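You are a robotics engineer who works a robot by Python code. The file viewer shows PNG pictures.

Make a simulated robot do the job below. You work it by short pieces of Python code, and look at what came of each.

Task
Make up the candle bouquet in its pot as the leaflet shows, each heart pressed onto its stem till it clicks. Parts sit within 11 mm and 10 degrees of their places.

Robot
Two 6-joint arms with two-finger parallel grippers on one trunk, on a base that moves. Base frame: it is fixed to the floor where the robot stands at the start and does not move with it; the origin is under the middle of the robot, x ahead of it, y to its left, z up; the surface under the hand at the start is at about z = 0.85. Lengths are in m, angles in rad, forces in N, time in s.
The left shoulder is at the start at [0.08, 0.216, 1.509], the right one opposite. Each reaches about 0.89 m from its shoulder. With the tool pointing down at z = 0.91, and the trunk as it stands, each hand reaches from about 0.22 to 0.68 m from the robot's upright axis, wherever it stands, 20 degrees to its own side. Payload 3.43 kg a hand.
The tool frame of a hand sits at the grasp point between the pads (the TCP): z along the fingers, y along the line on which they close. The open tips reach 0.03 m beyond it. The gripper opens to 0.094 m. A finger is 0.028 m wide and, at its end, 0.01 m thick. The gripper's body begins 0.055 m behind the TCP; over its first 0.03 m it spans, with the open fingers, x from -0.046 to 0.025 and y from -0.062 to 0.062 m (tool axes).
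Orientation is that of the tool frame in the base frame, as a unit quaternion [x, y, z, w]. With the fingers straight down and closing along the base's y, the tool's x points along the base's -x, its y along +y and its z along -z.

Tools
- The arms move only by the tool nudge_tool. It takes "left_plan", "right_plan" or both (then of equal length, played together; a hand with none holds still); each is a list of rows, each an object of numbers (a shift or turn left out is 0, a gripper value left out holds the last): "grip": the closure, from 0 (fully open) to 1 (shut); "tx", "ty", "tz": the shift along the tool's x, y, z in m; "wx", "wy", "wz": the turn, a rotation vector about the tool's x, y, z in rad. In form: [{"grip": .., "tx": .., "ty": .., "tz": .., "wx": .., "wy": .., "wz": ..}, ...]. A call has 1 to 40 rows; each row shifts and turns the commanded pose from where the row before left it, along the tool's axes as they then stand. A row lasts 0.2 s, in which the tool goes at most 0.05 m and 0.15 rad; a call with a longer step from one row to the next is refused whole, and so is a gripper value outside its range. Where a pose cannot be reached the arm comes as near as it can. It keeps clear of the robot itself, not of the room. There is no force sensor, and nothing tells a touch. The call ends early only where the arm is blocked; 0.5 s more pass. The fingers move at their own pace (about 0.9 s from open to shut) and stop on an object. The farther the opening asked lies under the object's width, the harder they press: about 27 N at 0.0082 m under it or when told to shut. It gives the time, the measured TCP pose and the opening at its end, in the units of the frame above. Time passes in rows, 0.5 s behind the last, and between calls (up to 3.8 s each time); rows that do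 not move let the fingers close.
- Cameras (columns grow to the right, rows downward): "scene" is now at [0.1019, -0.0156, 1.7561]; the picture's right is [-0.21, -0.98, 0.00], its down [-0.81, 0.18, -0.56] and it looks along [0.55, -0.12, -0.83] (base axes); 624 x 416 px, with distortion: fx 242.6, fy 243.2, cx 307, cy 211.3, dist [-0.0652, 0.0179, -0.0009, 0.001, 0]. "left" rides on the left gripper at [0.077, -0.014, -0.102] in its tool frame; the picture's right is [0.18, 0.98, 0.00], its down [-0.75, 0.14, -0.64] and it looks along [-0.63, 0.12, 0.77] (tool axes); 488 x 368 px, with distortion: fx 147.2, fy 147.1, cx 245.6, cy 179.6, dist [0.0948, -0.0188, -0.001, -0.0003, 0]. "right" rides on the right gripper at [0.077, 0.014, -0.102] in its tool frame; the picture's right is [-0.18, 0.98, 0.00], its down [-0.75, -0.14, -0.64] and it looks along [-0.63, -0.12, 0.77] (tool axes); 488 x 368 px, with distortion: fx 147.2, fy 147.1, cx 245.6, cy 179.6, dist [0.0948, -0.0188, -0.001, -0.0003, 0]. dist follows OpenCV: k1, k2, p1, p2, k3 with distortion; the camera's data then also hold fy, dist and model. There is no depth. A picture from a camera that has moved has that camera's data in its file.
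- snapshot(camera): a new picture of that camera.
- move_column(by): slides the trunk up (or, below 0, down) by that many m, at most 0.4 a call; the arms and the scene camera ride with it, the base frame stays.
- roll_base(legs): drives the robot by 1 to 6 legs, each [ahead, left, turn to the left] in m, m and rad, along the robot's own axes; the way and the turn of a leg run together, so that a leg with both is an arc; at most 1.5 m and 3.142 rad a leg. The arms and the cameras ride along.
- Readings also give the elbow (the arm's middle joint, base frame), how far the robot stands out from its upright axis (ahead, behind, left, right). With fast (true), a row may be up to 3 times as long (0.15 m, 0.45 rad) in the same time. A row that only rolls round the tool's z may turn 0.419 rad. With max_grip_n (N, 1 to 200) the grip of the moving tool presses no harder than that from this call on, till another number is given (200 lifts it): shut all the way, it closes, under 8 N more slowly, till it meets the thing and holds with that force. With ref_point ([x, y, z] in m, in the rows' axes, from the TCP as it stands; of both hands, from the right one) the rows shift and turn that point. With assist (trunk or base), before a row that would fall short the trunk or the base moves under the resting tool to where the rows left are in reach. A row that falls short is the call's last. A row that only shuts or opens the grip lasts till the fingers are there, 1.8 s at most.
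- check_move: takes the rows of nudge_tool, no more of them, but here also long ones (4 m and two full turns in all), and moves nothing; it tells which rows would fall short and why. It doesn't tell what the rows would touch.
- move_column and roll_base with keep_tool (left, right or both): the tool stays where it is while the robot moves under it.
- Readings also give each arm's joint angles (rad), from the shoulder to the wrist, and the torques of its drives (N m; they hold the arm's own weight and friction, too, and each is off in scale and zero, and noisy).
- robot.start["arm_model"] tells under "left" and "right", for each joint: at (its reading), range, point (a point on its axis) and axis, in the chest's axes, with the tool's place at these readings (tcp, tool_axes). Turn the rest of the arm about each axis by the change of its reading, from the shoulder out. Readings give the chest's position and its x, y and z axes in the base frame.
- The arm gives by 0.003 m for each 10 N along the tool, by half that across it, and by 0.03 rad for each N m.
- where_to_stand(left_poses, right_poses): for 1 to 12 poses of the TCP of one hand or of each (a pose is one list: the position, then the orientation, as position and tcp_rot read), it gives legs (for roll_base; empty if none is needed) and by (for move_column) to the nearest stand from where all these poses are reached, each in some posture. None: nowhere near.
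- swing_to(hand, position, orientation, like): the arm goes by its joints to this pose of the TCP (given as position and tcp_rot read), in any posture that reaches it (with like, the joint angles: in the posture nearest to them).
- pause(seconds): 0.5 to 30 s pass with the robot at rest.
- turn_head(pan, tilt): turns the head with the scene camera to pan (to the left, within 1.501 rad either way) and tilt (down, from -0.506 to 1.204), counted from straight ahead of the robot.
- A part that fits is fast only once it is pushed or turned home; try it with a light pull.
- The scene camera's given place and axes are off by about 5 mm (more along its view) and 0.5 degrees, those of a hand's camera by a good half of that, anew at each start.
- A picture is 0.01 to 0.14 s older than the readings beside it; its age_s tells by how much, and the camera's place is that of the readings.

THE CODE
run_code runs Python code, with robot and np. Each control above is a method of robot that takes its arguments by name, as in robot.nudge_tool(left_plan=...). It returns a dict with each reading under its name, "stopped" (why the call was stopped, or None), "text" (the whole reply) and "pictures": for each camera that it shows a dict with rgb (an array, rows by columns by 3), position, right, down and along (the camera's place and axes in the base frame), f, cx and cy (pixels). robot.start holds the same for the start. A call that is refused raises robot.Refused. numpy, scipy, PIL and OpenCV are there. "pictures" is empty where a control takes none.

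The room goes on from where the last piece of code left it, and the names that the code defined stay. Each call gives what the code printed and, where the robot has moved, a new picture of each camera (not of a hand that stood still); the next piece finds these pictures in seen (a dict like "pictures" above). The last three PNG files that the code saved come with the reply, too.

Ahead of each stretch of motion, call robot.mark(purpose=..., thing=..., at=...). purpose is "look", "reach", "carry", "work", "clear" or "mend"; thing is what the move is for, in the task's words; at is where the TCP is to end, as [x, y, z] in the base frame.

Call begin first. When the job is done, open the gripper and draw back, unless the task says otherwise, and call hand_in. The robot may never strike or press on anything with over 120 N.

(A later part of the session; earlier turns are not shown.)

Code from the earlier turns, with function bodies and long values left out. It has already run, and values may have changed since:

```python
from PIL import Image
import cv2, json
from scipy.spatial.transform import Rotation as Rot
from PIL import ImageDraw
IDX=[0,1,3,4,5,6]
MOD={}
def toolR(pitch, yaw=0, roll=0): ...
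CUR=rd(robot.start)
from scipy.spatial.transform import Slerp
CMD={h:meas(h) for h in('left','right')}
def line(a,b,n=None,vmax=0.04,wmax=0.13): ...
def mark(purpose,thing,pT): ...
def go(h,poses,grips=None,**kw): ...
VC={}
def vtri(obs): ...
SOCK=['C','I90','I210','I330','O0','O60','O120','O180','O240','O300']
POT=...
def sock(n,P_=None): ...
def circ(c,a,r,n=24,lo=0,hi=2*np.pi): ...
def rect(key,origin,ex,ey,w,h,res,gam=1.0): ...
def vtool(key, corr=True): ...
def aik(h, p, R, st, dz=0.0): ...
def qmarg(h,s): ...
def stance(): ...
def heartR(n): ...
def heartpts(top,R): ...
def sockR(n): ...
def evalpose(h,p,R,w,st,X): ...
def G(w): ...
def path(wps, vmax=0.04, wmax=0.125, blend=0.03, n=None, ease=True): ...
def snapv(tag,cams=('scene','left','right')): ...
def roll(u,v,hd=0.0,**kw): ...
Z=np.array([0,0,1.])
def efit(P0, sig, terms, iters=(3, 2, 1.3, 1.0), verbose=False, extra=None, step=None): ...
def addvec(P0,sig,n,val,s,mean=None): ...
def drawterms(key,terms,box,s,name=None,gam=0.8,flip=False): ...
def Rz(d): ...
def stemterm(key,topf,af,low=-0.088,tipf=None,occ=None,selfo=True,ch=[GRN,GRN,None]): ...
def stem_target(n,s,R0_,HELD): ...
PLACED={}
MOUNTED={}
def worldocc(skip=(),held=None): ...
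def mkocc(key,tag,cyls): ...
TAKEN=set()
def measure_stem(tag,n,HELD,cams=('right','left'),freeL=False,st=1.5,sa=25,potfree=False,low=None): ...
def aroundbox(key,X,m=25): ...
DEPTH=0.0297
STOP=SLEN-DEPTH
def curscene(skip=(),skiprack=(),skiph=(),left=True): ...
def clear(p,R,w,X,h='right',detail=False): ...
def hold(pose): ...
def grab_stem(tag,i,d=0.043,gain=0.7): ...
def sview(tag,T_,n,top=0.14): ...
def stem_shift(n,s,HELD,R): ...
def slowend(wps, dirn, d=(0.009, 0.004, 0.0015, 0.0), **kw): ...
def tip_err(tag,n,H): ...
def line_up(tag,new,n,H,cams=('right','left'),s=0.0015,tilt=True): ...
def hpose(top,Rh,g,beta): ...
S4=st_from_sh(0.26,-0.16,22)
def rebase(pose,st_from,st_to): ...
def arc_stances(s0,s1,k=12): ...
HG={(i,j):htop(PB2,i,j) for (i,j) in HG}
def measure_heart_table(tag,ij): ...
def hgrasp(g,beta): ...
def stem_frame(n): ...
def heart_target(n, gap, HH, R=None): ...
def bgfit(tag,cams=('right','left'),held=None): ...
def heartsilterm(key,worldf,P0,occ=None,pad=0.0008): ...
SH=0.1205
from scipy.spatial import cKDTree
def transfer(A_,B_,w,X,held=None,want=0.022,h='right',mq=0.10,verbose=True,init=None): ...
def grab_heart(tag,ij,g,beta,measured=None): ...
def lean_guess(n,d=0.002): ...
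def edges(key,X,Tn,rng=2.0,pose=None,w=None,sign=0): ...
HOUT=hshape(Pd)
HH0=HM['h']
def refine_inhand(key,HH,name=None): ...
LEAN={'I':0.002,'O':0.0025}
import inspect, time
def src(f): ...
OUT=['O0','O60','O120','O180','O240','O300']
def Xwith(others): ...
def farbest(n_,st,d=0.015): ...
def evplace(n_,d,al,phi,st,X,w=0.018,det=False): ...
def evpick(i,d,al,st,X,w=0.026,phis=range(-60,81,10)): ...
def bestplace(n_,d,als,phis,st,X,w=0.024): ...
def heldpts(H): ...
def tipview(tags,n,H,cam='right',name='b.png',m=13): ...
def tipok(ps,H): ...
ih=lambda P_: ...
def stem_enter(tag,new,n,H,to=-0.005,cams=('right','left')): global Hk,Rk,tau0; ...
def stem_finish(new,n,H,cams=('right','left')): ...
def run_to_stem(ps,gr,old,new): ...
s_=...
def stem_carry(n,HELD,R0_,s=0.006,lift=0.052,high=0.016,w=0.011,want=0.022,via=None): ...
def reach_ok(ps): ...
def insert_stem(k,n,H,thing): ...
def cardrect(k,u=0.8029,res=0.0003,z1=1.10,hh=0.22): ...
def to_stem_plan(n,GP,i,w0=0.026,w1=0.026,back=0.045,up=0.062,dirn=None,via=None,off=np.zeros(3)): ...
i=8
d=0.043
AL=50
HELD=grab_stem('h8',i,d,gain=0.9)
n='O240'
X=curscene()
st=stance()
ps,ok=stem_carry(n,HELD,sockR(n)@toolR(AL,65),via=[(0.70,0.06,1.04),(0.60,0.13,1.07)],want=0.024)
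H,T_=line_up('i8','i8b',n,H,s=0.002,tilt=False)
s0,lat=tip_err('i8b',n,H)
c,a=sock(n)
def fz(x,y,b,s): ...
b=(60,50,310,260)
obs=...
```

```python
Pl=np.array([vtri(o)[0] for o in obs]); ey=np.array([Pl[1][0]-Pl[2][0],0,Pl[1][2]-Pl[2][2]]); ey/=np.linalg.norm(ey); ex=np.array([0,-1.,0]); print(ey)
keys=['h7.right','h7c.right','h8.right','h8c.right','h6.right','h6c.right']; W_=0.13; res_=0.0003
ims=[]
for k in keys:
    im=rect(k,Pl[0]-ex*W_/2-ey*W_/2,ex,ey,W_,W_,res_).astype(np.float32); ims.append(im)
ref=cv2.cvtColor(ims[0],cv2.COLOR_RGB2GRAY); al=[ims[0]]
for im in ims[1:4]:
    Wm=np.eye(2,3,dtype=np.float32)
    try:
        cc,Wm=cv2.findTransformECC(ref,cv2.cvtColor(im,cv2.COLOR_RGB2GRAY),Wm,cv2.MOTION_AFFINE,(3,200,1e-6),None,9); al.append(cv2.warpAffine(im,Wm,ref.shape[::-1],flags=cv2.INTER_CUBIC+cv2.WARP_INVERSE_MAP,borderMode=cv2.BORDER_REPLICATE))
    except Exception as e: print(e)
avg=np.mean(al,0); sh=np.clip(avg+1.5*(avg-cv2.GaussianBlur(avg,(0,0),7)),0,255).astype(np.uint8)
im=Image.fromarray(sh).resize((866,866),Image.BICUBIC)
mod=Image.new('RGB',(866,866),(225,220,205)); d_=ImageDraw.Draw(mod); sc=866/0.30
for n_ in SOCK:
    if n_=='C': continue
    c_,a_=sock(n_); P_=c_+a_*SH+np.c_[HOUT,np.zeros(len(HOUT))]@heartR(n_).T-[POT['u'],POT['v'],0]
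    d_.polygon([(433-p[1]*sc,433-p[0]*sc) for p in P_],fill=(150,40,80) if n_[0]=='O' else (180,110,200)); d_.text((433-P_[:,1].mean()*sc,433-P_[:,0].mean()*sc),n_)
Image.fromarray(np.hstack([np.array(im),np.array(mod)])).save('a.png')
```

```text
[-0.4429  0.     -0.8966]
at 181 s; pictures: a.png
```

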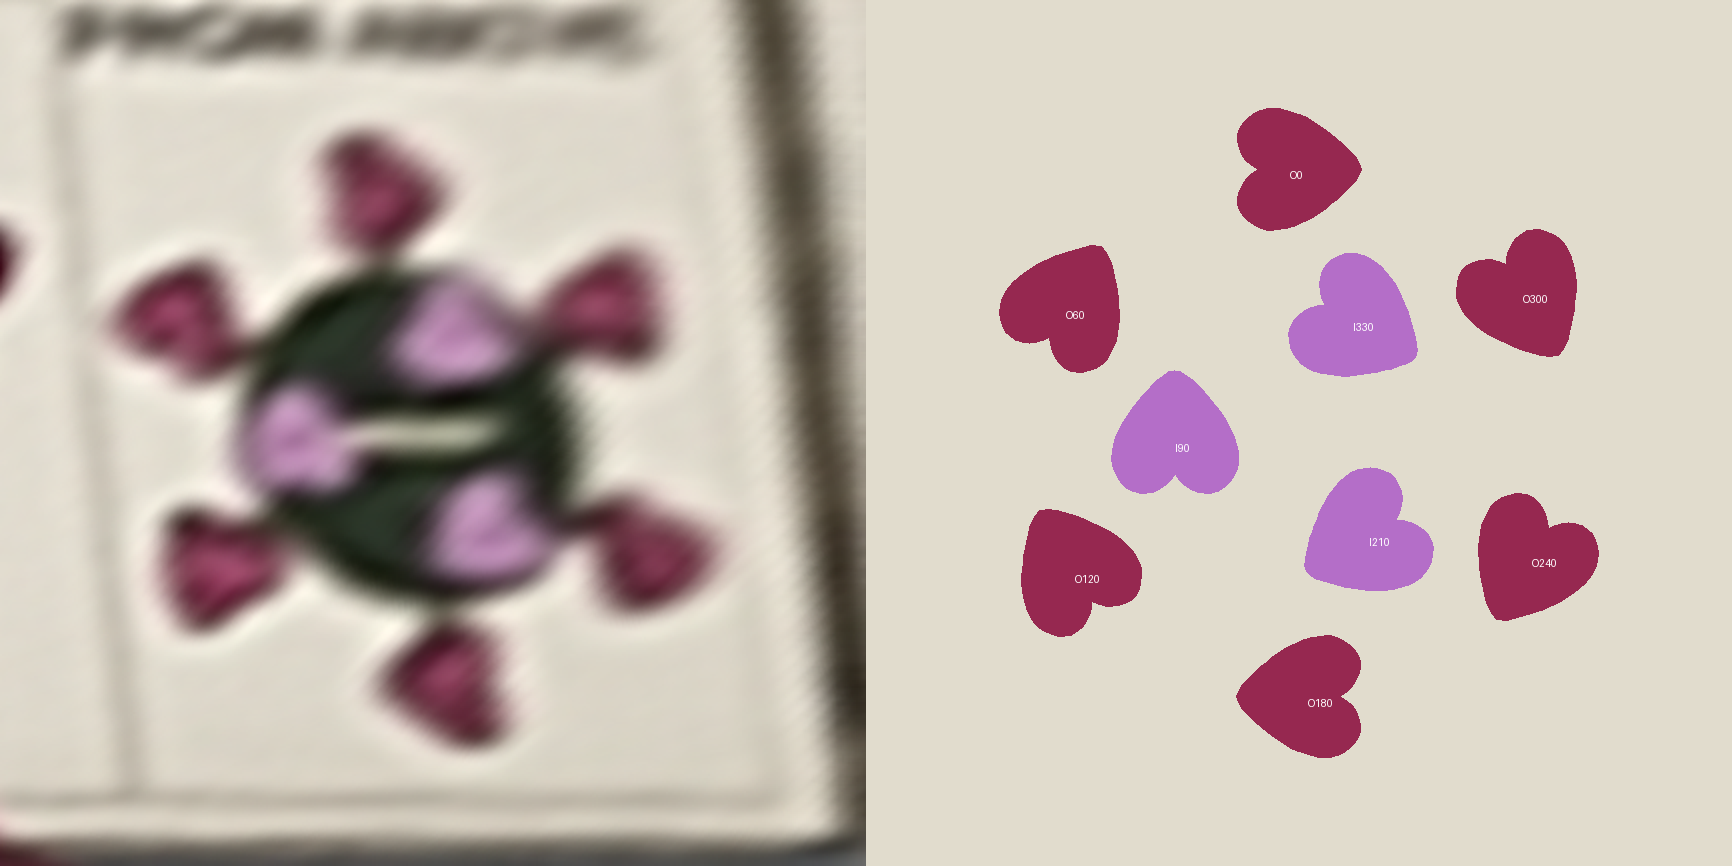

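```python
def qm2(p,R,st):
    s=aik('right',p,R,st)
    if s is None: return -1
    q=s[0]; return float(min(qmarg('right',s),q[0]+0.98+0.2*np.clip(q[1],0,0.6)+0.05))
def allpink(skip):
    X=[curscene(skip=[skip],skiph=list(HG))]
    for m_ in OUT:
        if m_!=skip: c,a=sock(m_); X.append(heartpts(c+a*SH+0.004*np.r_[a[:2]/np.linalg.norm(a[:2]),0],heartR(m_)))
    return np.concatenate(X)
PINK=[ij for ij in HG if ij not in TAKEN]; print({ij:HG[ij].round(3).tolist() for ij in PINK})
for st in[stance(),S4]:
    print('stance',np.round(st,3))
    for n_ in OUT:
        X=allpink(n_); c,a=sock(n_); row=[]
        for g in(90,-90):
            for be in(0,10,20,30):
                p,R=hpose(c+a*SH,heartR(n_),g,be); mg=min(qm2(p+a*s,R,st) for s in(-0.006,0.015,0.035))
                if mg>0.02: row.append((g,be,round(mg,2),round(min(clear(p+a*s,R,0.059,X) for s in(-0.003,0.02))*1e3)))
        print(' ',n_,row)
    for ij in PINK:
        X=curscene(skiph=[ij]); row=[]
        for g in(90,-90):
            for be in(0,10,20,30):
                p,R=hpose(HG[ij],np.eye(3),g,be); mg=min(qm2(p+Z*s,R,st) for s in(0,0.04))
                if mg>0.02: row.append((g,be,round(mg,2),round(min(clear(p+Z*s,R,0.059,X) for s in(0,0.02,0.04))*1e3)))
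        print(' ',ij,row)
```

```text
{(0, 1): [0.683, 0.061, 0.893], (0, 2): [0.683, -0.011, 0.893], (1, 0): [0.608, 0.133, 0.893], (1, 1): [0.608, 0.061, 0.893], (2, 0): [0.533, 0.133, 0.893], (2, 2): [0.533, -0.011, 0.893]}
stance [ 0.115  0.052 22.048]
  O0 [(90, 0, 0.08, 18), (-90, 0, 0.08, 18), (-90, 10, 0.07, 17), (-90, 20, 0.11, 11), (-90, 30, 0.18, 7)]
  O60 [(-90, 10, 0.14, 20), (-90, 20, 0.21, 14), (-90, 30, 0.28, 7)]
  O120 [(-90, 20, 0.04, 10), (-90, 30, 0.1, 5)]
  O180 [(90, 10, 0.05, 21), (90, 20, 0.12, 21), (90, 30, 0.04, 20)]
  O240 [(90, 0, 0.03, 16), (90, 10, 0.22, 14), (90, 20, 0.31, 14), (90, 30, 0.29, 12), (-90, 0, 0.03, 16)]
  O300 [(90, 20, 0.03, 21), (90, 30, 0.08, 21)]
  (0, 1) [(90, 0, 0.38, 14), (90, 10, 0.43, 13), (90, 20, 0.48, 12), (90, 30, 0.53, 11), (-90, 0, 0.38, 13), (-90, 10, 0.33, 13), (-90, 20, 0.3, 12), (-90, 30, 0.18, 0)]
  (0, 2) [(90, 0, 0.36, 40), (90, 10, 0.39, 38), (90, 20, 0.42, 37), (90, 30, 0.43, 36), (-90, 0, 0.36, 40), (-90, 10, 0.32, 38), (-90, 20, 0.29, 36), (-90, 30, 0.26, 32)]
  (1, 0) [(90, 0, 0.35, 14), (90, 10, 0.44, 13), (90, 20, 0.53, 12), (90, 30, 0.6, 11), (-90, 0, 0.35, -15), (-90, 10, 0.27, -14), (-90, 20, 0.21, -14), (-90, 30, 0.17, -29)]
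  (1, 1) [(90, 0, 0.32, 13), (90, 10, 0.39, 13), (90, 20, 0.46, 13), (90, 30, 0.51, 13), (-90, 0, 0.32, 14), (-90, 10, 0.25, 14), (-90, 20, 0.19, 0), (-90, 30, 0.14, -6)]
  (2, 0) [(90, 0, 0.31, 13), (90, 10, 0.43, 13), (90, 20, 0.54, 13), (90, 30, 0.64, 13), (-90, 0, 0.31, -15), (-90, 10, 0.21, -10), (-90, 20, 0.12, -22), (-90, 30, 0.06, -32)]
  (2, 2) [(90, 0, 0.31, 49), (90, 10, 0.37, 49), (90, 20, 0.41, 48), (90, 30, 0.41, 47), (-90, 0, 0.31, 50), (-90, 10, 0.23, 47), (-90, 20, 0.15, 44), (-90, 30, 0.08, 27)]
stance [ 0.105  0.01  22.   ]
  O0 [(-90, 10, 0.14, 17), (-90, 20, 0.22, 11), (-90, 30, 0.27, 7)]
  O60 [(-90, 20, 0.14, 14), (-90, 30, 0.4, 7)]
  O120 [(90, 0, 0.12, 18), (-90, 0, 0.12, 18), (-90, 10, 0.14, 16), (-90, 20, 0.16, 10), (-90, 30, 0.2, 5)]
  O180 [(90, 10, 0.09, 21), (90, 20, 0.14, 21), (90, 30, 0.07, 20)]
  O240 [(90, 0, 0.07, 16), (90, 10, 0.25, 14), (90, 20, 0.41, 14), (90, 30, 0.39, 12)]
  O300 [(90, 10, 0.05, 21), (90, 20, 0.1, 21), (90, 30, 0.15, 21)]
  (0, 1) [(90, 0, 0.42, 14), (90, 10, 0.48, 13), (90, 20, 0.53, 12), (90, 30, 0.59, 11), (-90, 0, 0.42, 13), (-90, 10, 0.37, 13), (-90, 20, 0.19, 12)]
  (0, 2) [(90, 0, 0.38, 40), (90, 10, 0.42, 38), (90, 20, 0.46, 37), (90, 30, 0.49, 36), (-90, 0, 0.38, 40), (-90, 10, 0.34, 38), (-90, 20, 0.3, 36), (-90, 30, 0.24, 32)]
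  (1, 0) [(90, 0, 0.39, 14), (90, 10, 0.47, 13), (90, 20, 0.57, 12), (90, 30, 0.66, 11), (-90, 0, 0.39, -15), (-90, 10, 0.32, -14), (-90, 20, 0.27, -14)]
  (1, 1) [(90, 0, 0.34, 13), (90, 10, 0.42, 13), (90, 20, 0.5, 13), (90, 30, 0.56, 13), (-90, 0, 0.34, 14), (-90, 10, 0.27, 14), (-90, 20, 0.21, 0), (-90, 30, 0.17, -6)]
  (2, 0) [(90, 0, 0.33, 13), (90, 10, 0.45, 13), (90, 20, 0.57, 13), (90, 30, 0.68, 13), (-90, 0, 0.33, -15), (-90, 10, 0.23, -10), (-90, 20, 0.16, -22), (-90, 30, 0.11, -32)]
  (2, 2) [(90, 0, 0.31, 49), (90, 10, 0.39, 49), (90, 20, 0.45, 48), (90, 30, 0.48, 47), (-90, 0, 0.31, 50), (-90, 10, 0.22, 47), (-90, 20, 0.14, 44), (-90, 30, 0.06, 27)]
at 181 s; pictures: none, as the robot has not moved
```

```python
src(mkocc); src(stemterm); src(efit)
def fit_stems(ns,tags,view=None,held={},sg=3.0):
    potcy=[(*sock(m_),0.0065,-0.07,0.0) for m_ in SOCK]; out={}; TT=[]
    for n_ in ns:
        c,a0=sock(n_); b1=-heartR(n_)[:,1]; b2=heartR(n_)[:,0]; P0={};sig={}
        addvec(P0,sig,'b',np.array([0.002,0,0,0,0]),[sg,sg,0.25,0.25,1.0])
        def stem(P_,c=c,a0=a0,b1=b1,b2=b2):
            a=a0+(b1*P_['b0']+b2*P_['b1'])*1e-3/(STOP+0.015); a=a/np.linalg.norm(a); return c-a0*0.015+b1*P_['b2']*1e-3+b2*P_['b3']*1e-3+a*(0.0997+0.015+P_['b4']*1e-3),a
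        T_=[]
        for k in tags[n_]:
            tag=k.split('.')[0]; T_.append(stemterm(k,lambda P_,f=stem:f(P_)[0],lambda P_,f=stem:f(P_)[1],low=-0.093,occ=mkocc(k,tag,worldocc([n_])+potcy+held.get(tag,[]))))
        Pd,SG=efit(P0,sig,T_,iters=(3.5,2,1.3,1.0)); ts,a=stem(Pd); ln=ts-c
        print(n_,'top s %.1f rad %.1f tang %.1f'%(ln@a0*1e3,ln@b1*1e3,ln@b2*1e3),'+-%.2f %.2f'%(SG['b0'],SG['b1']),[(t['key'],len(t['r']),float(np.median(np.abs(t['r'])).round(2)) if len(t['r']) else None) for t in T_])
        out[n_]=(ts,a); TT+=T_
    return out,TT
late=['i7','k7','t7','i8','i8b','k8b','t8b']
tg={'O300':['i4.right','k4.right','t4.right','i6.right','t6.right','i5.left','i7.left','t8b.left']+[t+'.right' for t in late],
    'O60':['i5.right','k5.right','t5.right','i5.left','i7.left','t8b.left']+[t+'.right' for t in late],
    'O0':['i6.right','i7.left','t8b.left']+[t+'.right' for t in late],
    'O120':['i7.left','t8b.left']+[t+'.right' for t in late],
    'O180':['i8.left','t8b.left']+[t+'.right' for t in late[3:]]}
OS,TT=fit_stems(list(tg),tg)
Xb=np.array([sock(m_)[0]+sock(m_)[1]*s for m_ in OUT for s in(0,0.11)])
ims=[np.array(drawterms(k,TT,aroundbox(k,Xb,8),5,flip=True)) for k in('t7.right','t8b.right')]
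hh=max(i_.shape[0] for i_ in ims); Image.fromarray(np.hstack([np.pad(i_,((0,hh-i_.shape[0]),(0,5),(0,0))) for i_ in ims])).save('a.png')
```

```text
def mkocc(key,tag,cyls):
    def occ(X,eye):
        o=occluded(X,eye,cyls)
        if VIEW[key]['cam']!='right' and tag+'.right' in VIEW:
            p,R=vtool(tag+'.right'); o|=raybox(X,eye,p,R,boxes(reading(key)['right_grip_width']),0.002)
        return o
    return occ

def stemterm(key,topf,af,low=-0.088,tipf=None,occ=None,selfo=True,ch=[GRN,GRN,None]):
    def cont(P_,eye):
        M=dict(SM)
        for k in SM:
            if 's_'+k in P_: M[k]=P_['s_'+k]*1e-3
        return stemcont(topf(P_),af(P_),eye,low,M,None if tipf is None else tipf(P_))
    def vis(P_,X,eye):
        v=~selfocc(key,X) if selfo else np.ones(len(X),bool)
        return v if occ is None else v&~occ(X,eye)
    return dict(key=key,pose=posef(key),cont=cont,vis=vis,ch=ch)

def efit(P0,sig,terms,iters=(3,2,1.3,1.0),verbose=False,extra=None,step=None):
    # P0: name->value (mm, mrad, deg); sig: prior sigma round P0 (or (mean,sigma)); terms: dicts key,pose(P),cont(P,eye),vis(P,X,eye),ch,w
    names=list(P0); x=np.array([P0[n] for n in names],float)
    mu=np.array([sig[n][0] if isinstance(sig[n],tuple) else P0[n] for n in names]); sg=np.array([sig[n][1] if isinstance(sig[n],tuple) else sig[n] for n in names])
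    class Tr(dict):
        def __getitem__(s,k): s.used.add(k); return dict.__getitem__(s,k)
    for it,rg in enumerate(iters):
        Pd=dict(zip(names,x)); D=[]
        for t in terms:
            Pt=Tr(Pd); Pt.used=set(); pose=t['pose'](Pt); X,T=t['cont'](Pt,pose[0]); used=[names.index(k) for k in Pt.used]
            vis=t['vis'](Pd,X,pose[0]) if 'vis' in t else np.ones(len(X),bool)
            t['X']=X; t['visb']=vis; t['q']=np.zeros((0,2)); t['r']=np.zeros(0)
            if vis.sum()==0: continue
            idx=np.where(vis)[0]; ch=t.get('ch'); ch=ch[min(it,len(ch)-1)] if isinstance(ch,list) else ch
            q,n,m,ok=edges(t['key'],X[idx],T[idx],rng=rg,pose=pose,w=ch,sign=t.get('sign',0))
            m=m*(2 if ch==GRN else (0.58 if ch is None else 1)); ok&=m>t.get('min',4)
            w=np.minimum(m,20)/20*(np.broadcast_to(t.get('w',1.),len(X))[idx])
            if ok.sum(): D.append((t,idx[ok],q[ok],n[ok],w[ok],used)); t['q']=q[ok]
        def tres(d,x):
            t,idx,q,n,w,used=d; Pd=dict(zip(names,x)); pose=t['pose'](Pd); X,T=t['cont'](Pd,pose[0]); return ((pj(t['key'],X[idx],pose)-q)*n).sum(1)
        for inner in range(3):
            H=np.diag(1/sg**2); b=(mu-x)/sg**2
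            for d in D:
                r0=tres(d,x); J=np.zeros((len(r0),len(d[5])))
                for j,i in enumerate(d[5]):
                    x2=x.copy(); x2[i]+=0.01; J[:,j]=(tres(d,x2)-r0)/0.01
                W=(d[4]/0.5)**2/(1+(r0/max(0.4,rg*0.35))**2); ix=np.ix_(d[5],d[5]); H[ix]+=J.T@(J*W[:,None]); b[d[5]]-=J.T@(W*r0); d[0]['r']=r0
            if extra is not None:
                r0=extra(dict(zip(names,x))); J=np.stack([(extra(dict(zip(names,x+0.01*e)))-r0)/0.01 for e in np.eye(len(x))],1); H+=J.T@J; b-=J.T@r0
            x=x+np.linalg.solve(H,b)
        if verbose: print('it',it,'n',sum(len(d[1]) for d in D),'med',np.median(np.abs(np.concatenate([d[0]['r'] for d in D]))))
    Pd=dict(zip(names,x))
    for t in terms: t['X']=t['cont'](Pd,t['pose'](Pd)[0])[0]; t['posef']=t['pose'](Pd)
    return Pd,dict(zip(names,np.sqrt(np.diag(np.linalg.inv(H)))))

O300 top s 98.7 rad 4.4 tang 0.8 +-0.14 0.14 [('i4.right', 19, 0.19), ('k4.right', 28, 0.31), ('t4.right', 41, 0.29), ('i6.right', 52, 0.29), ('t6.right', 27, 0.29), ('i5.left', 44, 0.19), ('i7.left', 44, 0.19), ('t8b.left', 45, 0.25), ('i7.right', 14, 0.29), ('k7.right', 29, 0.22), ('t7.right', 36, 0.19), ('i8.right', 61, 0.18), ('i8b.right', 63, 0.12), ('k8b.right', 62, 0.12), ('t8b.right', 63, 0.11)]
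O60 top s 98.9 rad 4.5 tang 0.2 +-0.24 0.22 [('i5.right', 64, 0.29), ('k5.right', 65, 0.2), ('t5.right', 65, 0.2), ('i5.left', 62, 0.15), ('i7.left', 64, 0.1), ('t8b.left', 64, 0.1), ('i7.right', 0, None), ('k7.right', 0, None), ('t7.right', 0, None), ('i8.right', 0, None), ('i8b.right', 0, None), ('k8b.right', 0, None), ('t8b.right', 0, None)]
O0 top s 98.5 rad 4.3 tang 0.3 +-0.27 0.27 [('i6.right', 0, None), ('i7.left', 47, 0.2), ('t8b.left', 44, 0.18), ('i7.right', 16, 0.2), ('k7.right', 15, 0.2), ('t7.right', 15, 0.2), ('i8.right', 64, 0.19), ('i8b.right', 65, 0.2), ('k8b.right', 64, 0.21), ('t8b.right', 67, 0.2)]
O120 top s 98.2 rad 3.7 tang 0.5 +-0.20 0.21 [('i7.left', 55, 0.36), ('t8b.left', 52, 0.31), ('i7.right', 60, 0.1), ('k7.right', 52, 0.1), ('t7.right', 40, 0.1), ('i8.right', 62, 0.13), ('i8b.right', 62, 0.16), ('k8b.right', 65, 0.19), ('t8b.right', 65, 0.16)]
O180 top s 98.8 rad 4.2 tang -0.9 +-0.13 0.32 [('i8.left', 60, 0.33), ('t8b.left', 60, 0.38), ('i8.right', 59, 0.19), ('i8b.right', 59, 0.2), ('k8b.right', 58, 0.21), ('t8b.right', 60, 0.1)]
at 181 s; pictures: a.png
```

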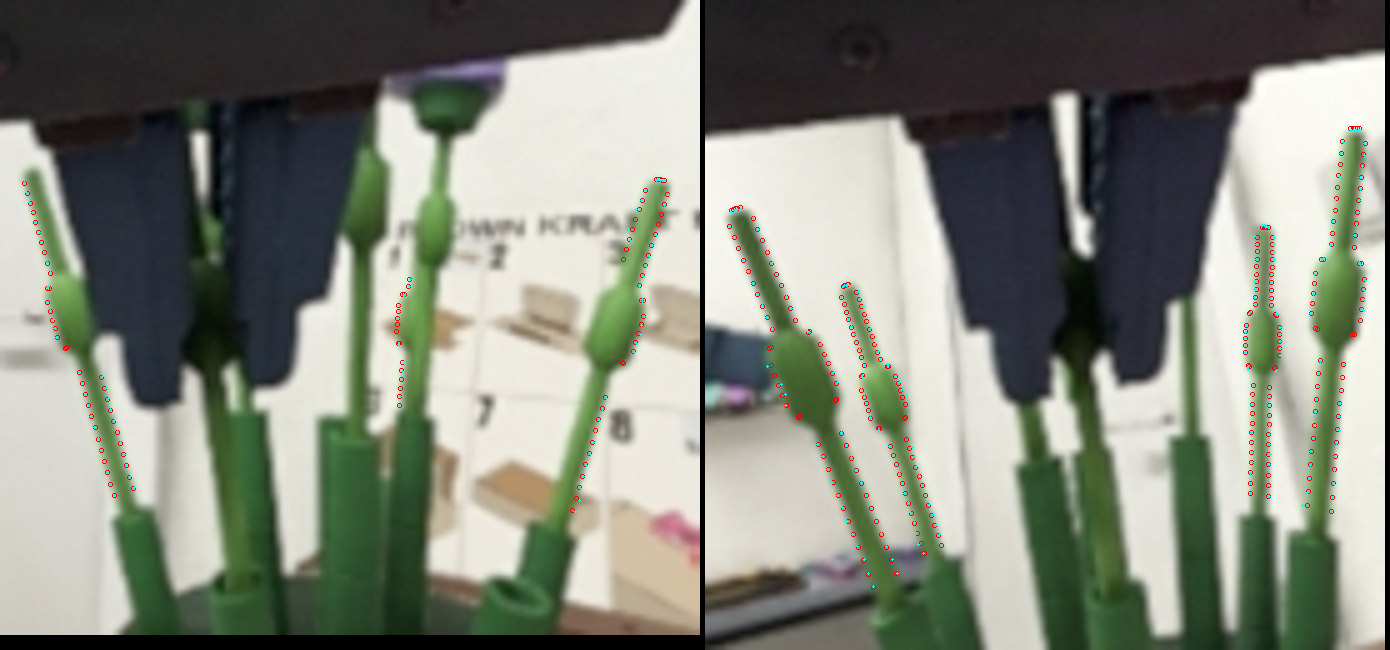

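```python
PLACED.update(OS); LEAN['O']=0.0042; lean_guess('O240',0.0042)
def qmarg(h,s):
    if s is None: return -1
    q=s[0]; m=MOD[h]['rng']; b=q[0]+1.03+0.2*np.clip(q[1],0,0.6) if h=='right' else 9
    return min(np.minimum(q-m[:,0],m[:,1]-q)[IDX].min(),(0.680-s[3])*10,b)
import linecache
TS=s_  # source text of the patched transfer
TS=TS.replace("mg=np.minimum(np.minimum(Q-m[:,0],m[:,1]-Q)[:,IDX].min(1),Q[:,3]-0.45)[1:-1]","mg=np.minimum(np.minimum(np.minimum(Q-m[:,0],m[:,1]-Q)[:,IDX].min(1),Q[:,3]-0.45),Q[:,0]+1.03+0.2*np.clip(Q[:,1],0,0.6))[1:-1]").replace("st=stance();","st=STO or stance();")
STO=None; exec(TS)
def densechk(h,ps,w,X,start=None):
    pp=([start] if start else [])+ps
    dense=[q for a_,b_ in zip(pp[:-1],pp[1:]) for q in line(a_,b_,n=3)]
    e=np.array([evalpose(h,p,R,w,STO or stance(),X) for p,R in dense]).reshape(-1,3,2).min(1)
    print(h,len(ps),'rows; clr',np.round(e[:,1]*1e3).astype(int),'\n  marg',e[:,0].round(2)); return e
def mkvia(A_,B_,via):
    if via is None: return None
    sl=Slerp([0,1],Rot.from_matrix([A_[1],B_[1]])); return [(np.array(v),sl(x).as_matrix()) if len(v)==3 else v for v,x in zip(via,(1/3,2/3))]
def heart_carry_plan(n,HH,gap=0.007,lift=0.04,high=0.018,via=None,start=None,want=0.02,mq=0.10):
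    tgt=heart_target(n,gap,HH); S0=start or CMD['right']; p0,R0c=S0; a=PLACED[n][1]; X=curscene()
    hp=np.r_[heartpts(HH['t'],HH['R']),HH['t']+circ(np.array([0,0,-HH0]),Z,0.009,8)[0]@HH['R'].T]
    A_=(p0+[0,0,lift],R0c); B_=(tgt[0]+a*high,tgt[1])
    ps=[(p0+[0,0,z],R0c) for z in(0.005,0.016)]
    ps+=path([ps[-1]]+transfer(A_,B_,0.042,X,held=hp,want=want,via=mkvia(A_,B_,via),mq=mq)+[(tgt[0]+a*0.011,tgt[1])],blend=0.012,vmax=0.035,wmax=0.14)+[(tgt[0]+a*x,tgt[1]) for x in(0.006,0.003,0.001,0.0)]
    e=densechk('right',ps,0.042,X,S0); pp=[S0]+ps
    dense=[q for a_,b_ in zip(pp[:-1],pp[1:]) for q in line(a_,b_,n=3)]; kd=cKDTree(X)
    sc=np.array([kd.query(p+hp@R.T)[0].min() for p,R in dense]).reshape(-1,3).min(1); print('  heart',np.round(sc*1e3).astype(int))
    print('  tcp',np.array([p for p,R in ps[2::4]]).round(3).tolist())
    return ps,(e[:,1].min()>0.008 and e[:,0].min()>0.03 and sc[:-4].min()>0.010 and len(ps)<=40)
def nomHH(g,be):
    pg,Rg=hgrasp(g,be); return dict(t=-pg@Rg,R=Rg.T)
def simulate(n_,ij,g,be,mounted,taken,**kw):
    global STO
    sv=(dict(MOUNTED),set(TAKEN)); STO=S4
    for m_ in mounted: t,Rh=stem_frame(m_); MOUNTED[m_]=(t+Rh[:,2]*(SH-STOP),Rh)
    TAKEN.update(taken+[ij])
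    try: r=heart_carry_plan(n_,nomHH(g,be),start=hpose(HG[ij],np.eye(3),g,be),**kw); print(n_,r[1])
    finally:
        MOUNTED.clear(); MOUNTED.update(sv[0]); TAKEN.clear(); TAKEN.update(sv[1]); STO=None
    return r
t0=time.time()
_=simulate('O120',(2,2),-90,12,['O300','O240','O180','O0','O60'],[(1,0),(1,1),(2,0),(0,1),(0,2)],via=[((0.50,0.10,1.05),toolR(15,-20)),((0.46,0.28,1.14),toolR(15,50))])
_=simulate('O120',(2,2),-90,12,['O300','O0','O60'],[(1,0),(0,1),(0,2)],via=[((0.50,0.10,1.05),toolR(15,-20)),((0.47,0.28,1.13),toolR(15,50))])
print(time.time()-t0)
```

```text
transfer cost 1.11 worst 0.01 ends [0.202 0.054] [0.152 0.026]
right 35 rows; clr [64 61 55 37 31 32 35 28 25 23 16 18 24 33 37 32 21 20 25 28 27 25 23 25 32 40 38 32 29 28 26 25 24 24 23] 
  marg [0.31 0.28 0.22 0.19 0.17 0.16 0.15 0.14 0.13 0.12 0.12 0.11 0.11 0.1  0.1  0.1  0.1  0.1  0.1  0.1  0.1  0.11 0.11 0.11 0.12 0.12 0.13 0.13 0.13 0.14 0.15
 0.17 0.18 0.18 0.19]
  heart [214 214 214 199 182 163 144 124 105  88  71  54  42  36  34  34  28  19  19  17  18  22  24  25  28  33  39  39  32  27  19  14  12  10   9]
  tcp [[0.532, -0.008, 0.937], [0.518, 0.056, 0.978], [0.497, 0.122, 1.031], [0.474, 0.18, 1.087], [0.461, 0.237, 1.131], [0.471, 0.301, 1.151], [0.505, 0.36, 1.146], [0.544, 0.374, 1.127], [0.546, 0.371, 1.116]]
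O120 True
transfer cost 1.01 worst 0.02 ends [0.202 0.061] [0.152 0.026]
right 35 rows; clr [52 53 58 58 57 57 59 71 65 61 56 52 48 32 30 35 44 33 30 28 20 20 21 26 41 39 36 32 30 28 26 25 24 24 23] 
  marg [0.31 0.28 0.22 0.19 0.18 0.16 0.15 0.14 0.13 0.12 0.12 0.11 0.11 0.1  0.1  0.1  0.1  0.1  0.1  0.1  0.1  0.11 0.11 0.12 0.12 0.12 0.13 0.13 0.14 0.14 0.15
 0.17 0.18 0.18 0.19]
  heart [61 61 61 63 64 67 73 78 82 84 89 86 69 55 46 44 45 37 24 19 19 19 24 34 44 44 37 31 27 26 19 14 12 10  9]
  tcp [[0.532, -0.008, 0.937], [0.521, 0.038, 0.986], [0.505, 0.099, 1.03], [0.487, 0.168, 1.069], [0.475, 0.24, 1.102], [0.481, 0.31, 1.123], [0.509, 0.363, 1.132], [0.544, 0.374, 1.127], [0.546, 0.371, 1.116]]
O120 True
32.572265625
at 181 s; pictures: none, as the robot has not moved
```

```python
_=simulate('O0',(0,1),-90,14,['O300','O240','O180'],[(1,0),(1,1),(2,0)],via=[((0.74,0.11,1.02),toolR(10,-60)),((0.75,0.23,1.11),toolR(5,-25))])
_=simulate('O60',(0,2),-90,20,['O300','O240','O180','O0'],[(1,0),(1,1),(2,0),(0,1)],via=[((0.74,0.12,1.06),toolR(15,-40)),((0.74,0.31,1.17),toolR(10,15))])
print(hpose(sock('O60')[0]+sock('O60')[1]*SH,heartR('O60'),-90,20))
```

```text
transfer cost 0.29 worst 0.00 ends [0.358 0.014] [0.168 0.023]
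right 21 rows; clr [29 24 15 17 20 22 26 27 26 22 21 25 30 29 30 28 25 24 23 23 23] 
  marg [0.34 0.38 0.39 0.34 0.33 0.31 0.3  0.3  0.29 0.28 0.28 0.27 0.27 0.23 0.2  0.18 0.17 0.17 0.16 0.16 0.16]
  heart [28 28 28 38 63 95 80 62 49 43 41 28 24 20 20 24 19 14 12 10  9]
  tcp [[0.682, 0.065, 0.936], [0.72, 0.141, 1.019], [0.725, 0.224, 1.087], [0.71, 0.278, 1.129], [0.699, 0.283, 1.119]]
O0 True
transfer cost 0.76 worst 0.00 ends [0.304 0.053] [-0.001  0.026]
right 27 rows; clr [53 53 53 41 31 20 16 22 26 32 40 43 48 45 28 23 24 29 31 35 35 36 31 29 27 25 25] 
  marg [0.42 0.39 0.33 0.28 0.27 0.26 0.25 0.25 0.25 0.25 0.26 0.27 0.28 0.3  0.31 0.27 0.19 0.13 0.08 0.04 0.02 0.   0.   0.   0.01 0.01 0.01]
  heart [97 97 97 86 79 71 67 69 82 92 80 71 65 44 29 23 19 20 24 30 35 28 19 14 12 10  9]
  tcp [[0.683, -0.005, 0.936], [0.727, 0.052, 1.028], [0.754, 0.146, 1.083], [0.748, 0.248, 1.126], [0.704, 0.334, 1.15], [0.648, 0.373, 1.127], [0.647, 0.37, 1.117]]
O60 False
(array([0.6414, 0.3601, 1.1018]), array([[-0.4965, -0.8676,  0.026 ],
       [-0.8664,  0.4972,  0.0454],
       [-0.0523,  0.    , -0.9986]]))
at 181 s; pictures: none, as the robot has not moved
```

```python
def hp_on(n_,g,be):
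    t,Rh=stem_frame(n_); return hpose(t+Rh[:,2]*(SH-STOP),Rh,g,be),Rh[:,2]
def mg_on(n_,g,be,st):
    (p,R),a=hp_on(n_,g,be); return min(qmarg('right',aik('right',p+a*s,R,st)) for s in(-0.008,0.015,0.035))
def allpink(skip):
    X=[curscene(skip=[skip],skiph=list(HG))]
    for m_ in OUT:
        if m_!=skip: t,Rh=stem_frame(m_); X.append(heartpts(t+Rh[:,2]*(SH-STOP),Rh))
    return np.concatenate(X)
OPT={}
for n_,g in[('O300',90),('O240',90),('O180',90),('O0',-90),('O60',-90),('O120',-90)]:
    X=allpink(n_); o=[]
    for be in range(0,41,4):
        (p,R),a=hp_on(n_,g,be); o.append((be,round(min(clear(p+a*s,R,0.059,X) for s in(-0.003,0.02))*1e3)))
    print(n_,o); OPT[n_]=(g,[be for be,c in o if c>=12])
rs=[]
for u in np.arange(0.09,0.141,0.01):
    for v in np.arange(-0.02,0.061,0.01):
        st=(u,v,22); b={n_:max((round(float(mg_on(n_,g,be,st)),2),be) for be in bs) for n_,(g,bs) in OPT.items()}
        rs.append((min(x[0] for x in b.values()),round(u,3),round(v,3),b))
rs.sort(key=lambda r:-r[0])
for r in rs[:6]: print(r)
st=stance(); print({n_:max((round(float(mg_on(n_,g,be,st)),2),be) for be in bs) for n_,(g,bs) in OPT.items()})
```

```text
O300 [(0, 26), (4, 26), (8, 25), (12, 25), (16, 25), (20, 25), (24, 25), (28, 25), (32, 25), (36, 24), (40, 24)]
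O240 [(0, 20), (4, 20), (8, 19), (12, 19), (16, 18), (20, 18), (24, 18), (28, 17), (32, 17), (36, 17), (40, 17)]
O180 [(0, 24), (4, 24), (8, 23), (12, 23), (16, 23), (20, 23), (24, 23), (28, 23), (32, 23), (36, 23), (40, 24)]
O0 [(0, 23), (4, 22), (8, 22), (12, 21), (16, 19), (20, 17), (24, 14), (28, 12), (32, 9), (36, 7), (40, 5)]
O60 [(0, 25), (4, 26), (8, 26), (12, 25), (16, 23), (20, 20), (24, 18), (28, 15), (32, 12), (36, 9), (40, 5)]
O120 [(0, 23), (4, 22), (8, 21), (12, 20), (16, 17), (20, 15), (24, 12), (28, 10), (32, 7), (36, 5), (40, 2)]
(0.18, np.float64(0.09), np.float64(-0.01), {'O300': (0.24, 40), 'O240': (0.47, 20), 'O180': (0.18, 16), 'O0': (0.26, 28), 'O60': (0.18, 32), 'O120': (0.26, 24)})
(0.18, np.float64(0.09), np.float64(0.0), {'O300': (0.22, 40), 'O240': (0.44, 40), 'O180': (0.18, 16), 'O0': (0.33, 28), 'O60': (0.26, 32), 'O120': (0.23, 24)})
(0.18, np.float64(0.09), np.float64(0.01), {'O300': (0.21, 40), 'O240': (0.43, 16), 'O180': (0.18, 16), 'O0': (0.31, 28), 'O60': (0.33, 32), 'O120': (0.2, 24)})
(0.17, np.float64(0.09), np.float64(0.02), {'O300': (0.19, 40), 'O240': (0.42, 16), 'O180': (0.17, 16), 'O0': (0.28, 28), 'O60': (0.41, 32), 'O120': (0.17, 24)})
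(0.16, np.float64(0.1), np.float64(-0.02), {'O300': (0.26, 40), 'O240': (0.47, 20), 'O180': (0.16, 16), 'O0': (0.25, 28), 'O60': (0.16, 32), 'O120': (0.28, 24)})
(0.15, np.float64(0.09), np.float64(0.03), {'O300': (0.17, 40), 'O240': (0.4, 16), 'O180': (0.16, 16), 'O0': (0.26, 28), 'O60': (0.4, 32), 'O120': (0.15, 24)})
{'O300': (0.12, 40), 'O240': (0.32, 12), 'O180': (0.11, 16), 'O0': (0.16, 28), 'O60': (0.3, 32), 'O120': (0.06, 24)}
at 181 s; pictures: none, as the robot has not moved
```

```python
import itertools
def mg_pick(ij,g,be,st):
    p,R=hpose(HG[ij],np.eye(3),g,be); return min(qmarg('right',aik('right',p+d_,R,st)) for d_ in(Z*0,Z*0.04,-R[:,2]*0.045))
rs=[]
for u in np.arange(0.08,0.121,0.01):
    for v in np.arange(-0.01,0.041,0.01):
        st=(u,v,22); pl={(n_,be):mg_on(n_,g,be,st) for n_,(g,bs) in OPT.items() for be in bs}
        pk={(ij,be):mg_pick(ij,-90,be,st) for ij in[(0,1),(0,2),(2,2)] for be in range(0,41,4)}
        best=max(([max((round(float(min(pl[n_,be],pk[ij,be])),2),be,n_,ij) for be in OPT[n_][1]) for n_,ij in zip(('O0','O60','O120'),perm)] for perm in itertools.permutations([(0,1),(0,2),(2,2)])),key=lambda b:sorted(x[0] for x in b))
        near=[max((round(float(pl[n_,be]),2),be,n_) for be in OPT[n_][1] if be<=32) for n_ in('O300','O240','O180')]
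        rs.append((min(x[0] for x in best+near),round(float(u),3),round(float(v),3),best,near))
rs.sort(key=lambda r:-r[0])
for r in rs[:5]: print(r)
```

```text
(0.16, 0.09, 0.02, [(0.16, 16, 'O0', (0, 1)), (0.23, 28, 'O60', (0, 2)), (0.16, 4, 'O120', (2, 2))], [(0.16, 32, 'O300'), (0.42, 16, 'O240'), (0.17, 16, 'O180')])
(0.15, 0.08, 0.02, [(0.15, 20, 'O0', (2, 2)), (0.16, 28, 'O60', (0, 2)), (0.17, 12, 'O120', (0, 1))], [(0.16, 32, 'O300'), (0.43, 16, 'O240'), (0.18, 16, 'O180')])
(0.15, 0.08, 0.03, [(0.16, 16, 'O0', (0, 1)), (0.2, 28, 'O60', (0, 2)), (0.15, 20, 'O120', (2, 2))], [(0.15, 32, 'O300'), (0.42, 16, 'O240'), (0.18, 16, 'O180')])
(0.15, 0.1, 0.01, [(0.16, 20, 'O0', (0, 1)), (0.26, 28, 'O60', (0, 2)), (0.17, 8, 'O120', (2, 2))], [(0.17, 32, 'O300'), (0.42, 16, 'O240'), (0.15, 16, 'O180')])
(0.14, 0.09, 0.01, [(0.14, 20, 'O0', (2, 2)), (0.19, 28, 'O60', (0, 2)), (0.18, 16, 'O120', (0, 1))], [(0.18, 32, 'O300'), (0.43, 16, 'O240'), (0.18, 16, 'O180')])
at 181 s; pictures: none, as the robot has not moved
```

```python
S4=(0.095,0.017,22); now=stance(); ij=(1,0); g=90; be=28
HP=hpose(HG[ij],Rz(0.2),g,be); HOV=(HP[0]-HP[1][:,2]*0.05,HP[1]); B_=rebase(HOV,S4,now); X=curscene()
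print('B',B_[0],'sweep',[round(clear(*rebase(B_,now,s__),0.059,X)*1e3) for s__ in arc_stances(now,S4,6)])
P0_=CMD['right']; a=sock('O240')[1]; dr=-P0_[1][:,2]
ps=[hold(P0_)]+[(P0_[0]+a*0.003+dr*x,P0_[1]) for x in(0.006,0.018)]
A_=(P0_[0]+a*0.003+dr*0.036,P0_[1])
ps+=path([ps[-1]]+transfer(A_,B_,0.04,X),blend=0.012,wmax=0.14)
e=densechk('right',ps,0.026,X,P0_); e2=densechk('right',ps[3:],0.059,X,ps[2]); print(np.array([p for p,R in ps]).round(3)); reach_ok(ps)
```

```text
B [0.6274 0.1371 0.9465] sweep [17, 18, 20, 22, 25, 26]
transfer cost 0.12 worst 0.10 ends [0.596 0.017] [0.591 0.013]
right 11 rows; clr [ 7  7  7  7 15 31 36 28 28 24 13] 
  marg [0.72 0.69 0.65 0.6  0.62 0.69 0.75 0.82 0.77 0.65 0.59]
right 8 rows; clr [24 27 41 38 31 30 25 17] 
  marg [0.6  0.62 0.69 0.75 0.82 0.77 0.65 0.59]
[[0.553 0.208 1.033]
 [0.55  0.202 1.038]
 [0.545 0.192 1.043]
 [0.538 0.177 1.046]
 [0.537 0.168 1.011]
 [0.543 0.163 0.983]
 [0.557 0.162 0.965]
 [0.578 0.163 0.958]
 [0.603 0.159 0.955]
 [0.622 0.147 0.951]
 [0.627 0.137 0.946]]
every row is in reach
at 181 s; pictures: scene
```

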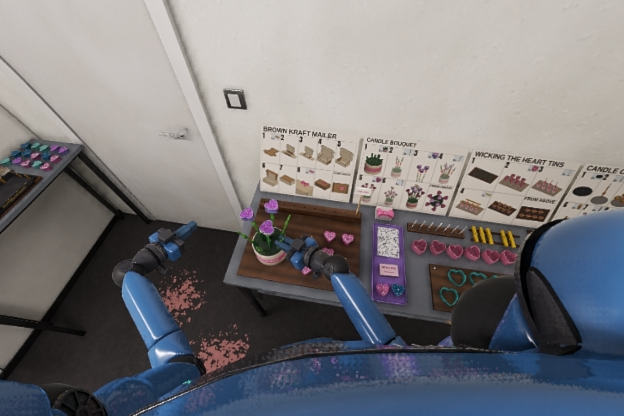

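```python
ps=[hold(P0_)]+[(P0_[0]+a*0.003+dr*x,P0_[1]) for x in(0.006,0.02,0.036,0.042)]
print('sweep',[round(clear(*rebase(ps[-1],now,s__),0.059,X)*1e3) for s__ in arc_stances(now,S4,6)])
mark('clear','ninth stem',ps[-1][0]); go('right',ps,[G(0.026),None,None,None,G(0.04)])
mark('reach','first pink heart',HP[0]); roll(*S4,keep_tool='left')
snapv('g9'); bgfit('g9'); print(vtool('g9.right')[0],vtool('g9.left')[0])
CMD['right']=vtool('g9.right')
def to_heart_plan(S0,ij,g,beta,back=0.04,w=0.059,via=None,pre=(),up=0.045,mq=0.10):
    HP=hpose(HG[ij],Rz(0.2),g,beta); X=curscene(); zb=-S0[1][:,2]
    ps=[(S0[0]+zb*x,S0[1]) for x in pre]
    A_=(S0[0]+zb*back,S0[1]); B_=(HP[0]-HP[1][:,2]*up,HP[1]); tr=transfer(A_,B_,w,X,via=mkvia(A_,B_,via),mq=mq)
    ps+=slowend(([ps[-1] if ps else S0] if back>0 else [])+tr+[HP],-HP[1][:,2],d=(0.008,0.003,0.0),blend=0.012,wmax=0.14)
    e=densechk('right',ps,w,X,S0); print('  tcp',np.array([p for p,R in ps[2::3]]).round(3).tolist())
    return ps,HP,(e[4:-5,1].min()>0.010 and e[:,0].min()>0.03 and e[:,1].min()>0.003 and len(ps)<=40)
ps,HP,ok=to_heart_plan(CMD['right'],ij,g,be,back=0); print(ok,reach_ok(ps))
```

```text
sweep [28, 31, 35, 40, 46, 52]
right meas [0.5355 0.1674 1.0523] err mm [ 0.1406 -4.964   0.3455] rot err deg [-0.1598  0.3385  0.0652] w 0.0396 q [-0.195, -0.393, 0.0, 1.998, 0.819, -0.674, -0.944] chest z 1.5078
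t 184.8 stance [ 0.0959  0.0163 21.9562] [0.5296 0.5215 1.074 ] [0.5152 0.1315 1.0518] [0.622, 0.4, 0.495, 0.329]
g9.right [ 0.2914  0.4168  0.9748 -0.1465  0.5055  1.3248]
g9.left [ 0.448   0.8265 -0.2475 -2.1004  0.3123 -1.4511]
[0.5152 0.1336 1.0529] [0.528  0.5227 1.0739]
transfer cost 0.09 worst 0.00 ends [0.568 0.055] [0.607 0.021]
right 11 rows; clr [55 54 56 48 35 26 14  8  8  8  8] 
  marg [0.58 0.61 0.68 0.75 0.79 0.69 0.63 0.65 0.7  0.73 0.75]
  tcp [[0.557, 0.126, 1.002], [0.598, 0.11, 0.953], [0.607, 0.122, 0.909]]
every row is in reach
True True
at 185 s; pictures: scene, right
```

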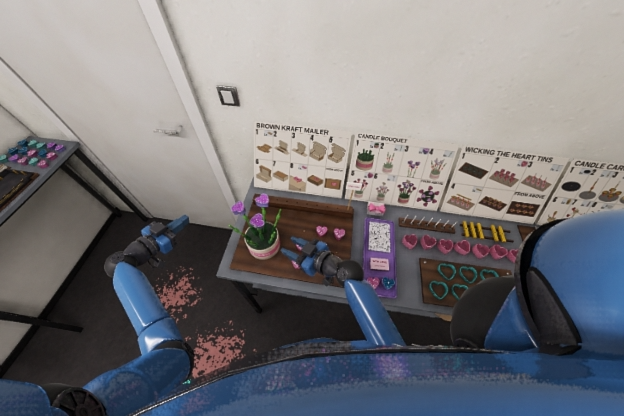

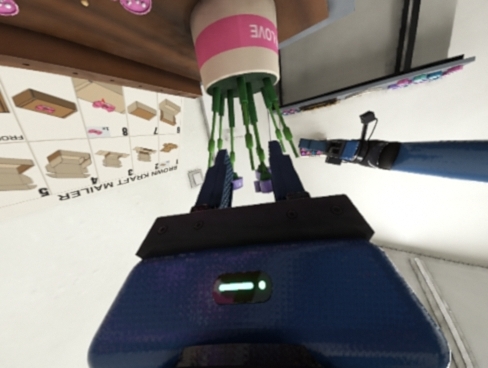

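```python
mark('reach','first pink heart',HP[0]); go('right',ps,[G(0.059)]+[None]*(len(ps)-1))
snapv('p3',('right','left')); top,Rh,T_=measure_heart_table('p3',ij); print('nominal',nomHH(g,be)['t']*1e3)
drawterms('p3.right',T_,(150,40,340,220),5,'a.png',flip=True)
OS2,_=fit_stems(['O240'],{'O240':['g9.right','g9.left']})
```

```text
right meas [0.6062 0.123  0.9011] err mm [-1.2757 -2.4729 -1.2217] rot err deg [-0.0042 -0.017  -0.1169] w 0.0589 q [-0.086, 0.143, 0.0, 1.312, 0.459, -1.253, -1.204] chest z 1.5082
p3 vc [-0.5633 -0.4244  1.9012  0.6505 -0.1244  1.8272] d [-0.0742 -0.3031  0.0018] yaw -0.3 top in tool [-2.5327 -1.3577 10.373 ] n 38 med 0.23
nominal [-2.3474 -0.3    11.5853]
O240 top s 99.7 rad 4.1 tang 0.2 +-0.31 0.31 [('g9.right', 56, 0.1), ('g9.left', 52, 0.26)]
at 187 s; pictures: scene, right, a.png
```

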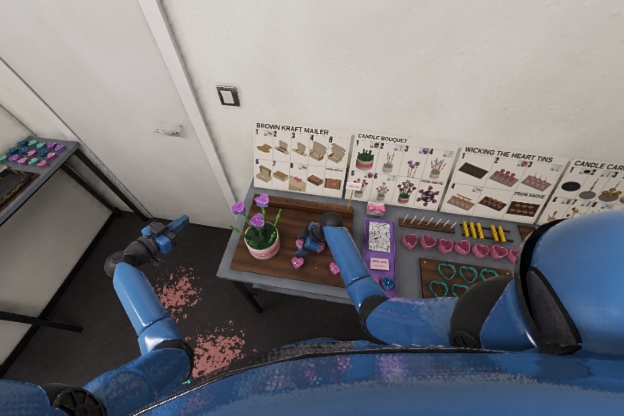

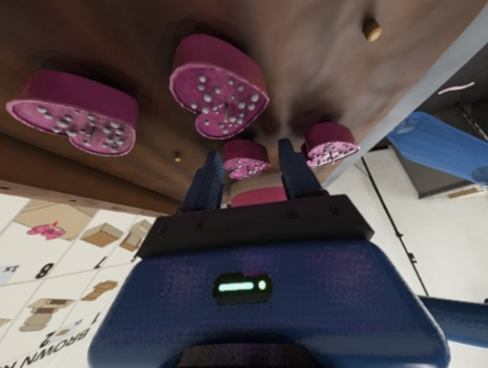

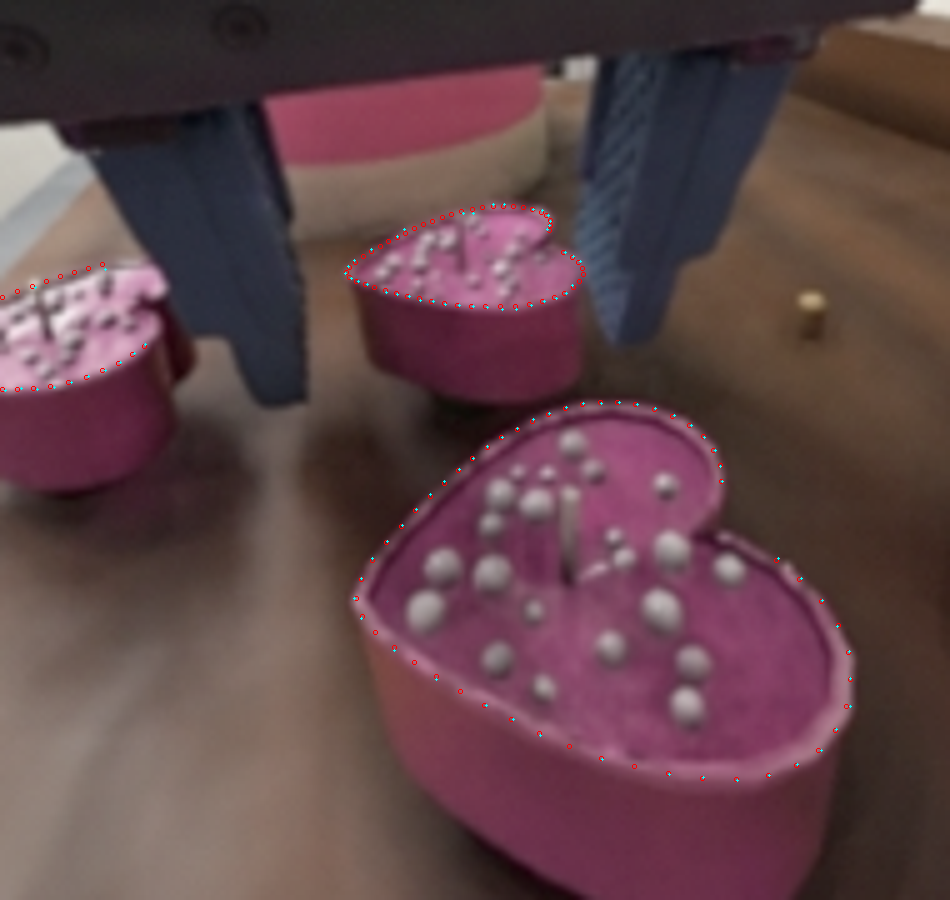

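```python
PLACED.update(OS2)
HH=grab_heart('p3',ij,g,be); HH=refine_inhand('p3c.right',HH,'a.png'); n='O300'
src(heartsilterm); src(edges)
ps,ok=heart_carry_plan(n,HH,via=[(0.62,0.12,1.0),(0.645,0.15,1.10)]); print(ok,reach_ok(ps))
```

```text
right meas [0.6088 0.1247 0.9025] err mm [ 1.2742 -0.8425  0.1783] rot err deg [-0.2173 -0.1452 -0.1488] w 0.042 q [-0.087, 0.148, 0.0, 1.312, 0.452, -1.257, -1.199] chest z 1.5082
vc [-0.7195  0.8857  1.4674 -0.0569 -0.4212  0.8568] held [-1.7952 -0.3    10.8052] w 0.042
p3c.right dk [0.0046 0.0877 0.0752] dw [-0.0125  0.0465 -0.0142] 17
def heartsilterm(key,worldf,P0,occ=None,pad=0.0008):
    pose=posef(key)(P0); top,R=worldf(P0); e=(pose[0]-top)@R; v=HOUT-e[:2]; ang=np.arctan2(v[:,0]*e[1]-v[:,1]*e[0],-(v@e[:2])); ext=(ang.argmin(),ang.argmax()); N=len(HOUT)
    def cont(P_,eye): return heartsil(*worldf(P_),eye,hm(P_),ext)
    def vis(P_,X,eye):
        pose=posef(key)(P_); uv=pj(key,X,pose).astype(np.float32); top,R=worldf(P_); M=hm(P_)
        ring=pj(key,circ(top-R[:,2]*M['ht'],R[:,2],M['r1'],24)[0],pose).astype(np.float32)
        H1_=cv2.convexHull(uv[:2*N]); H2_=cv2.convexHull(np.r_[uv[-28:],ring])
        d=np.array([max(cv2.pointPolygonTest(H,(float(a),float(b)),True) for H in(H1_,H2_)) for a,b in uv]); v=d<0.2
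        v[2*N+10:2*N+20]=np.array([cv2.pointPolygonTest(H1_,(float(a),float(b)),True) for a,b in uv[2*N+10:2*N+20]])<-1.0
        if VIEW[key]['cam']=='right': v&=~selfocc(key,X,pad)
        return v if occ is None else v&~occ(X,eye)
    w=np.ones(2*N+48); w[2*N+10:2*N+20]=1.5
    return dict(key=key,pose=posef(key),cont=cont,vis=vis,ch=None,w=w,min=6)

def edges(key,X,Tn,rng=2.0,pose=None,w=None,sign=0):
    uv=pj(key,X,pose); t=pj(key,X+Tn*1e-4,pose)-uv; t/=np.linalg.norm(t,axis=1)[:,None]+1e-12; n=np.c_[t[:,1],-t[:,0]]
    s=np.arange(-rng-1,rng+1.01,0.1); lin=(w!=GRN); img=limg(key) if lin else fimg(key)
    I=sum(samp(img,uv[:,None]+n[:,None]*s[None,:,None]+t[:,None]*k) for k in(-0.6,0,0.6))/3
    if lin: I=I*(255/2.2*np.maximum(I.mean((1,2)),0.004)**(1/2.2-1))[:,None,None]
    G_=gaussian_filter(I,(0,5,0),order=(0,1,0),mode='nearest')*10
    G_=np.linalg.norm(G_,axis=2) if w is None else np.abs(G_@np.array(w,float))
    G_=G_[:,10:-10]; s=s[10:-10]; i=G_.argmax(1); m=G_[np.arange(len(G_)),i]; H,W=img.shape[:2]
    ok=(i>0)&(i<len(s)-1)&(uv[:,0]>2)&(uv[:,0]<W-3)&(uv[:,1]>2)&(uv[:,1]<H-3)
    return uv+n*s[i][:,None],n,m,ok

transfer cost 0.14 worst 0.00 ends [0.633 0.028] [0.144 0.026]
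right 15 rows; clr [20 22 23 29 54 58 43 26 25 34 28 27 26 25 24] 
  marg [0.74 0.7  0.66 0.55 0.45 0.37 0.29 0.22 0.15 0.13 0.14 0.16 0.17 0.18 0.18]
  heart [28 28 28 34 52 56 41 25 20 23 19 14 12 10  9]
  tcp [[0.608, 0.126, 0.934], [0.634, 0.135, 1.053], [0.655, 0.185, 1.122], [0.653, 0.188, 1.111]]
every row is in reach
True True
at 189 s; pictures: scene, right, a.png
```

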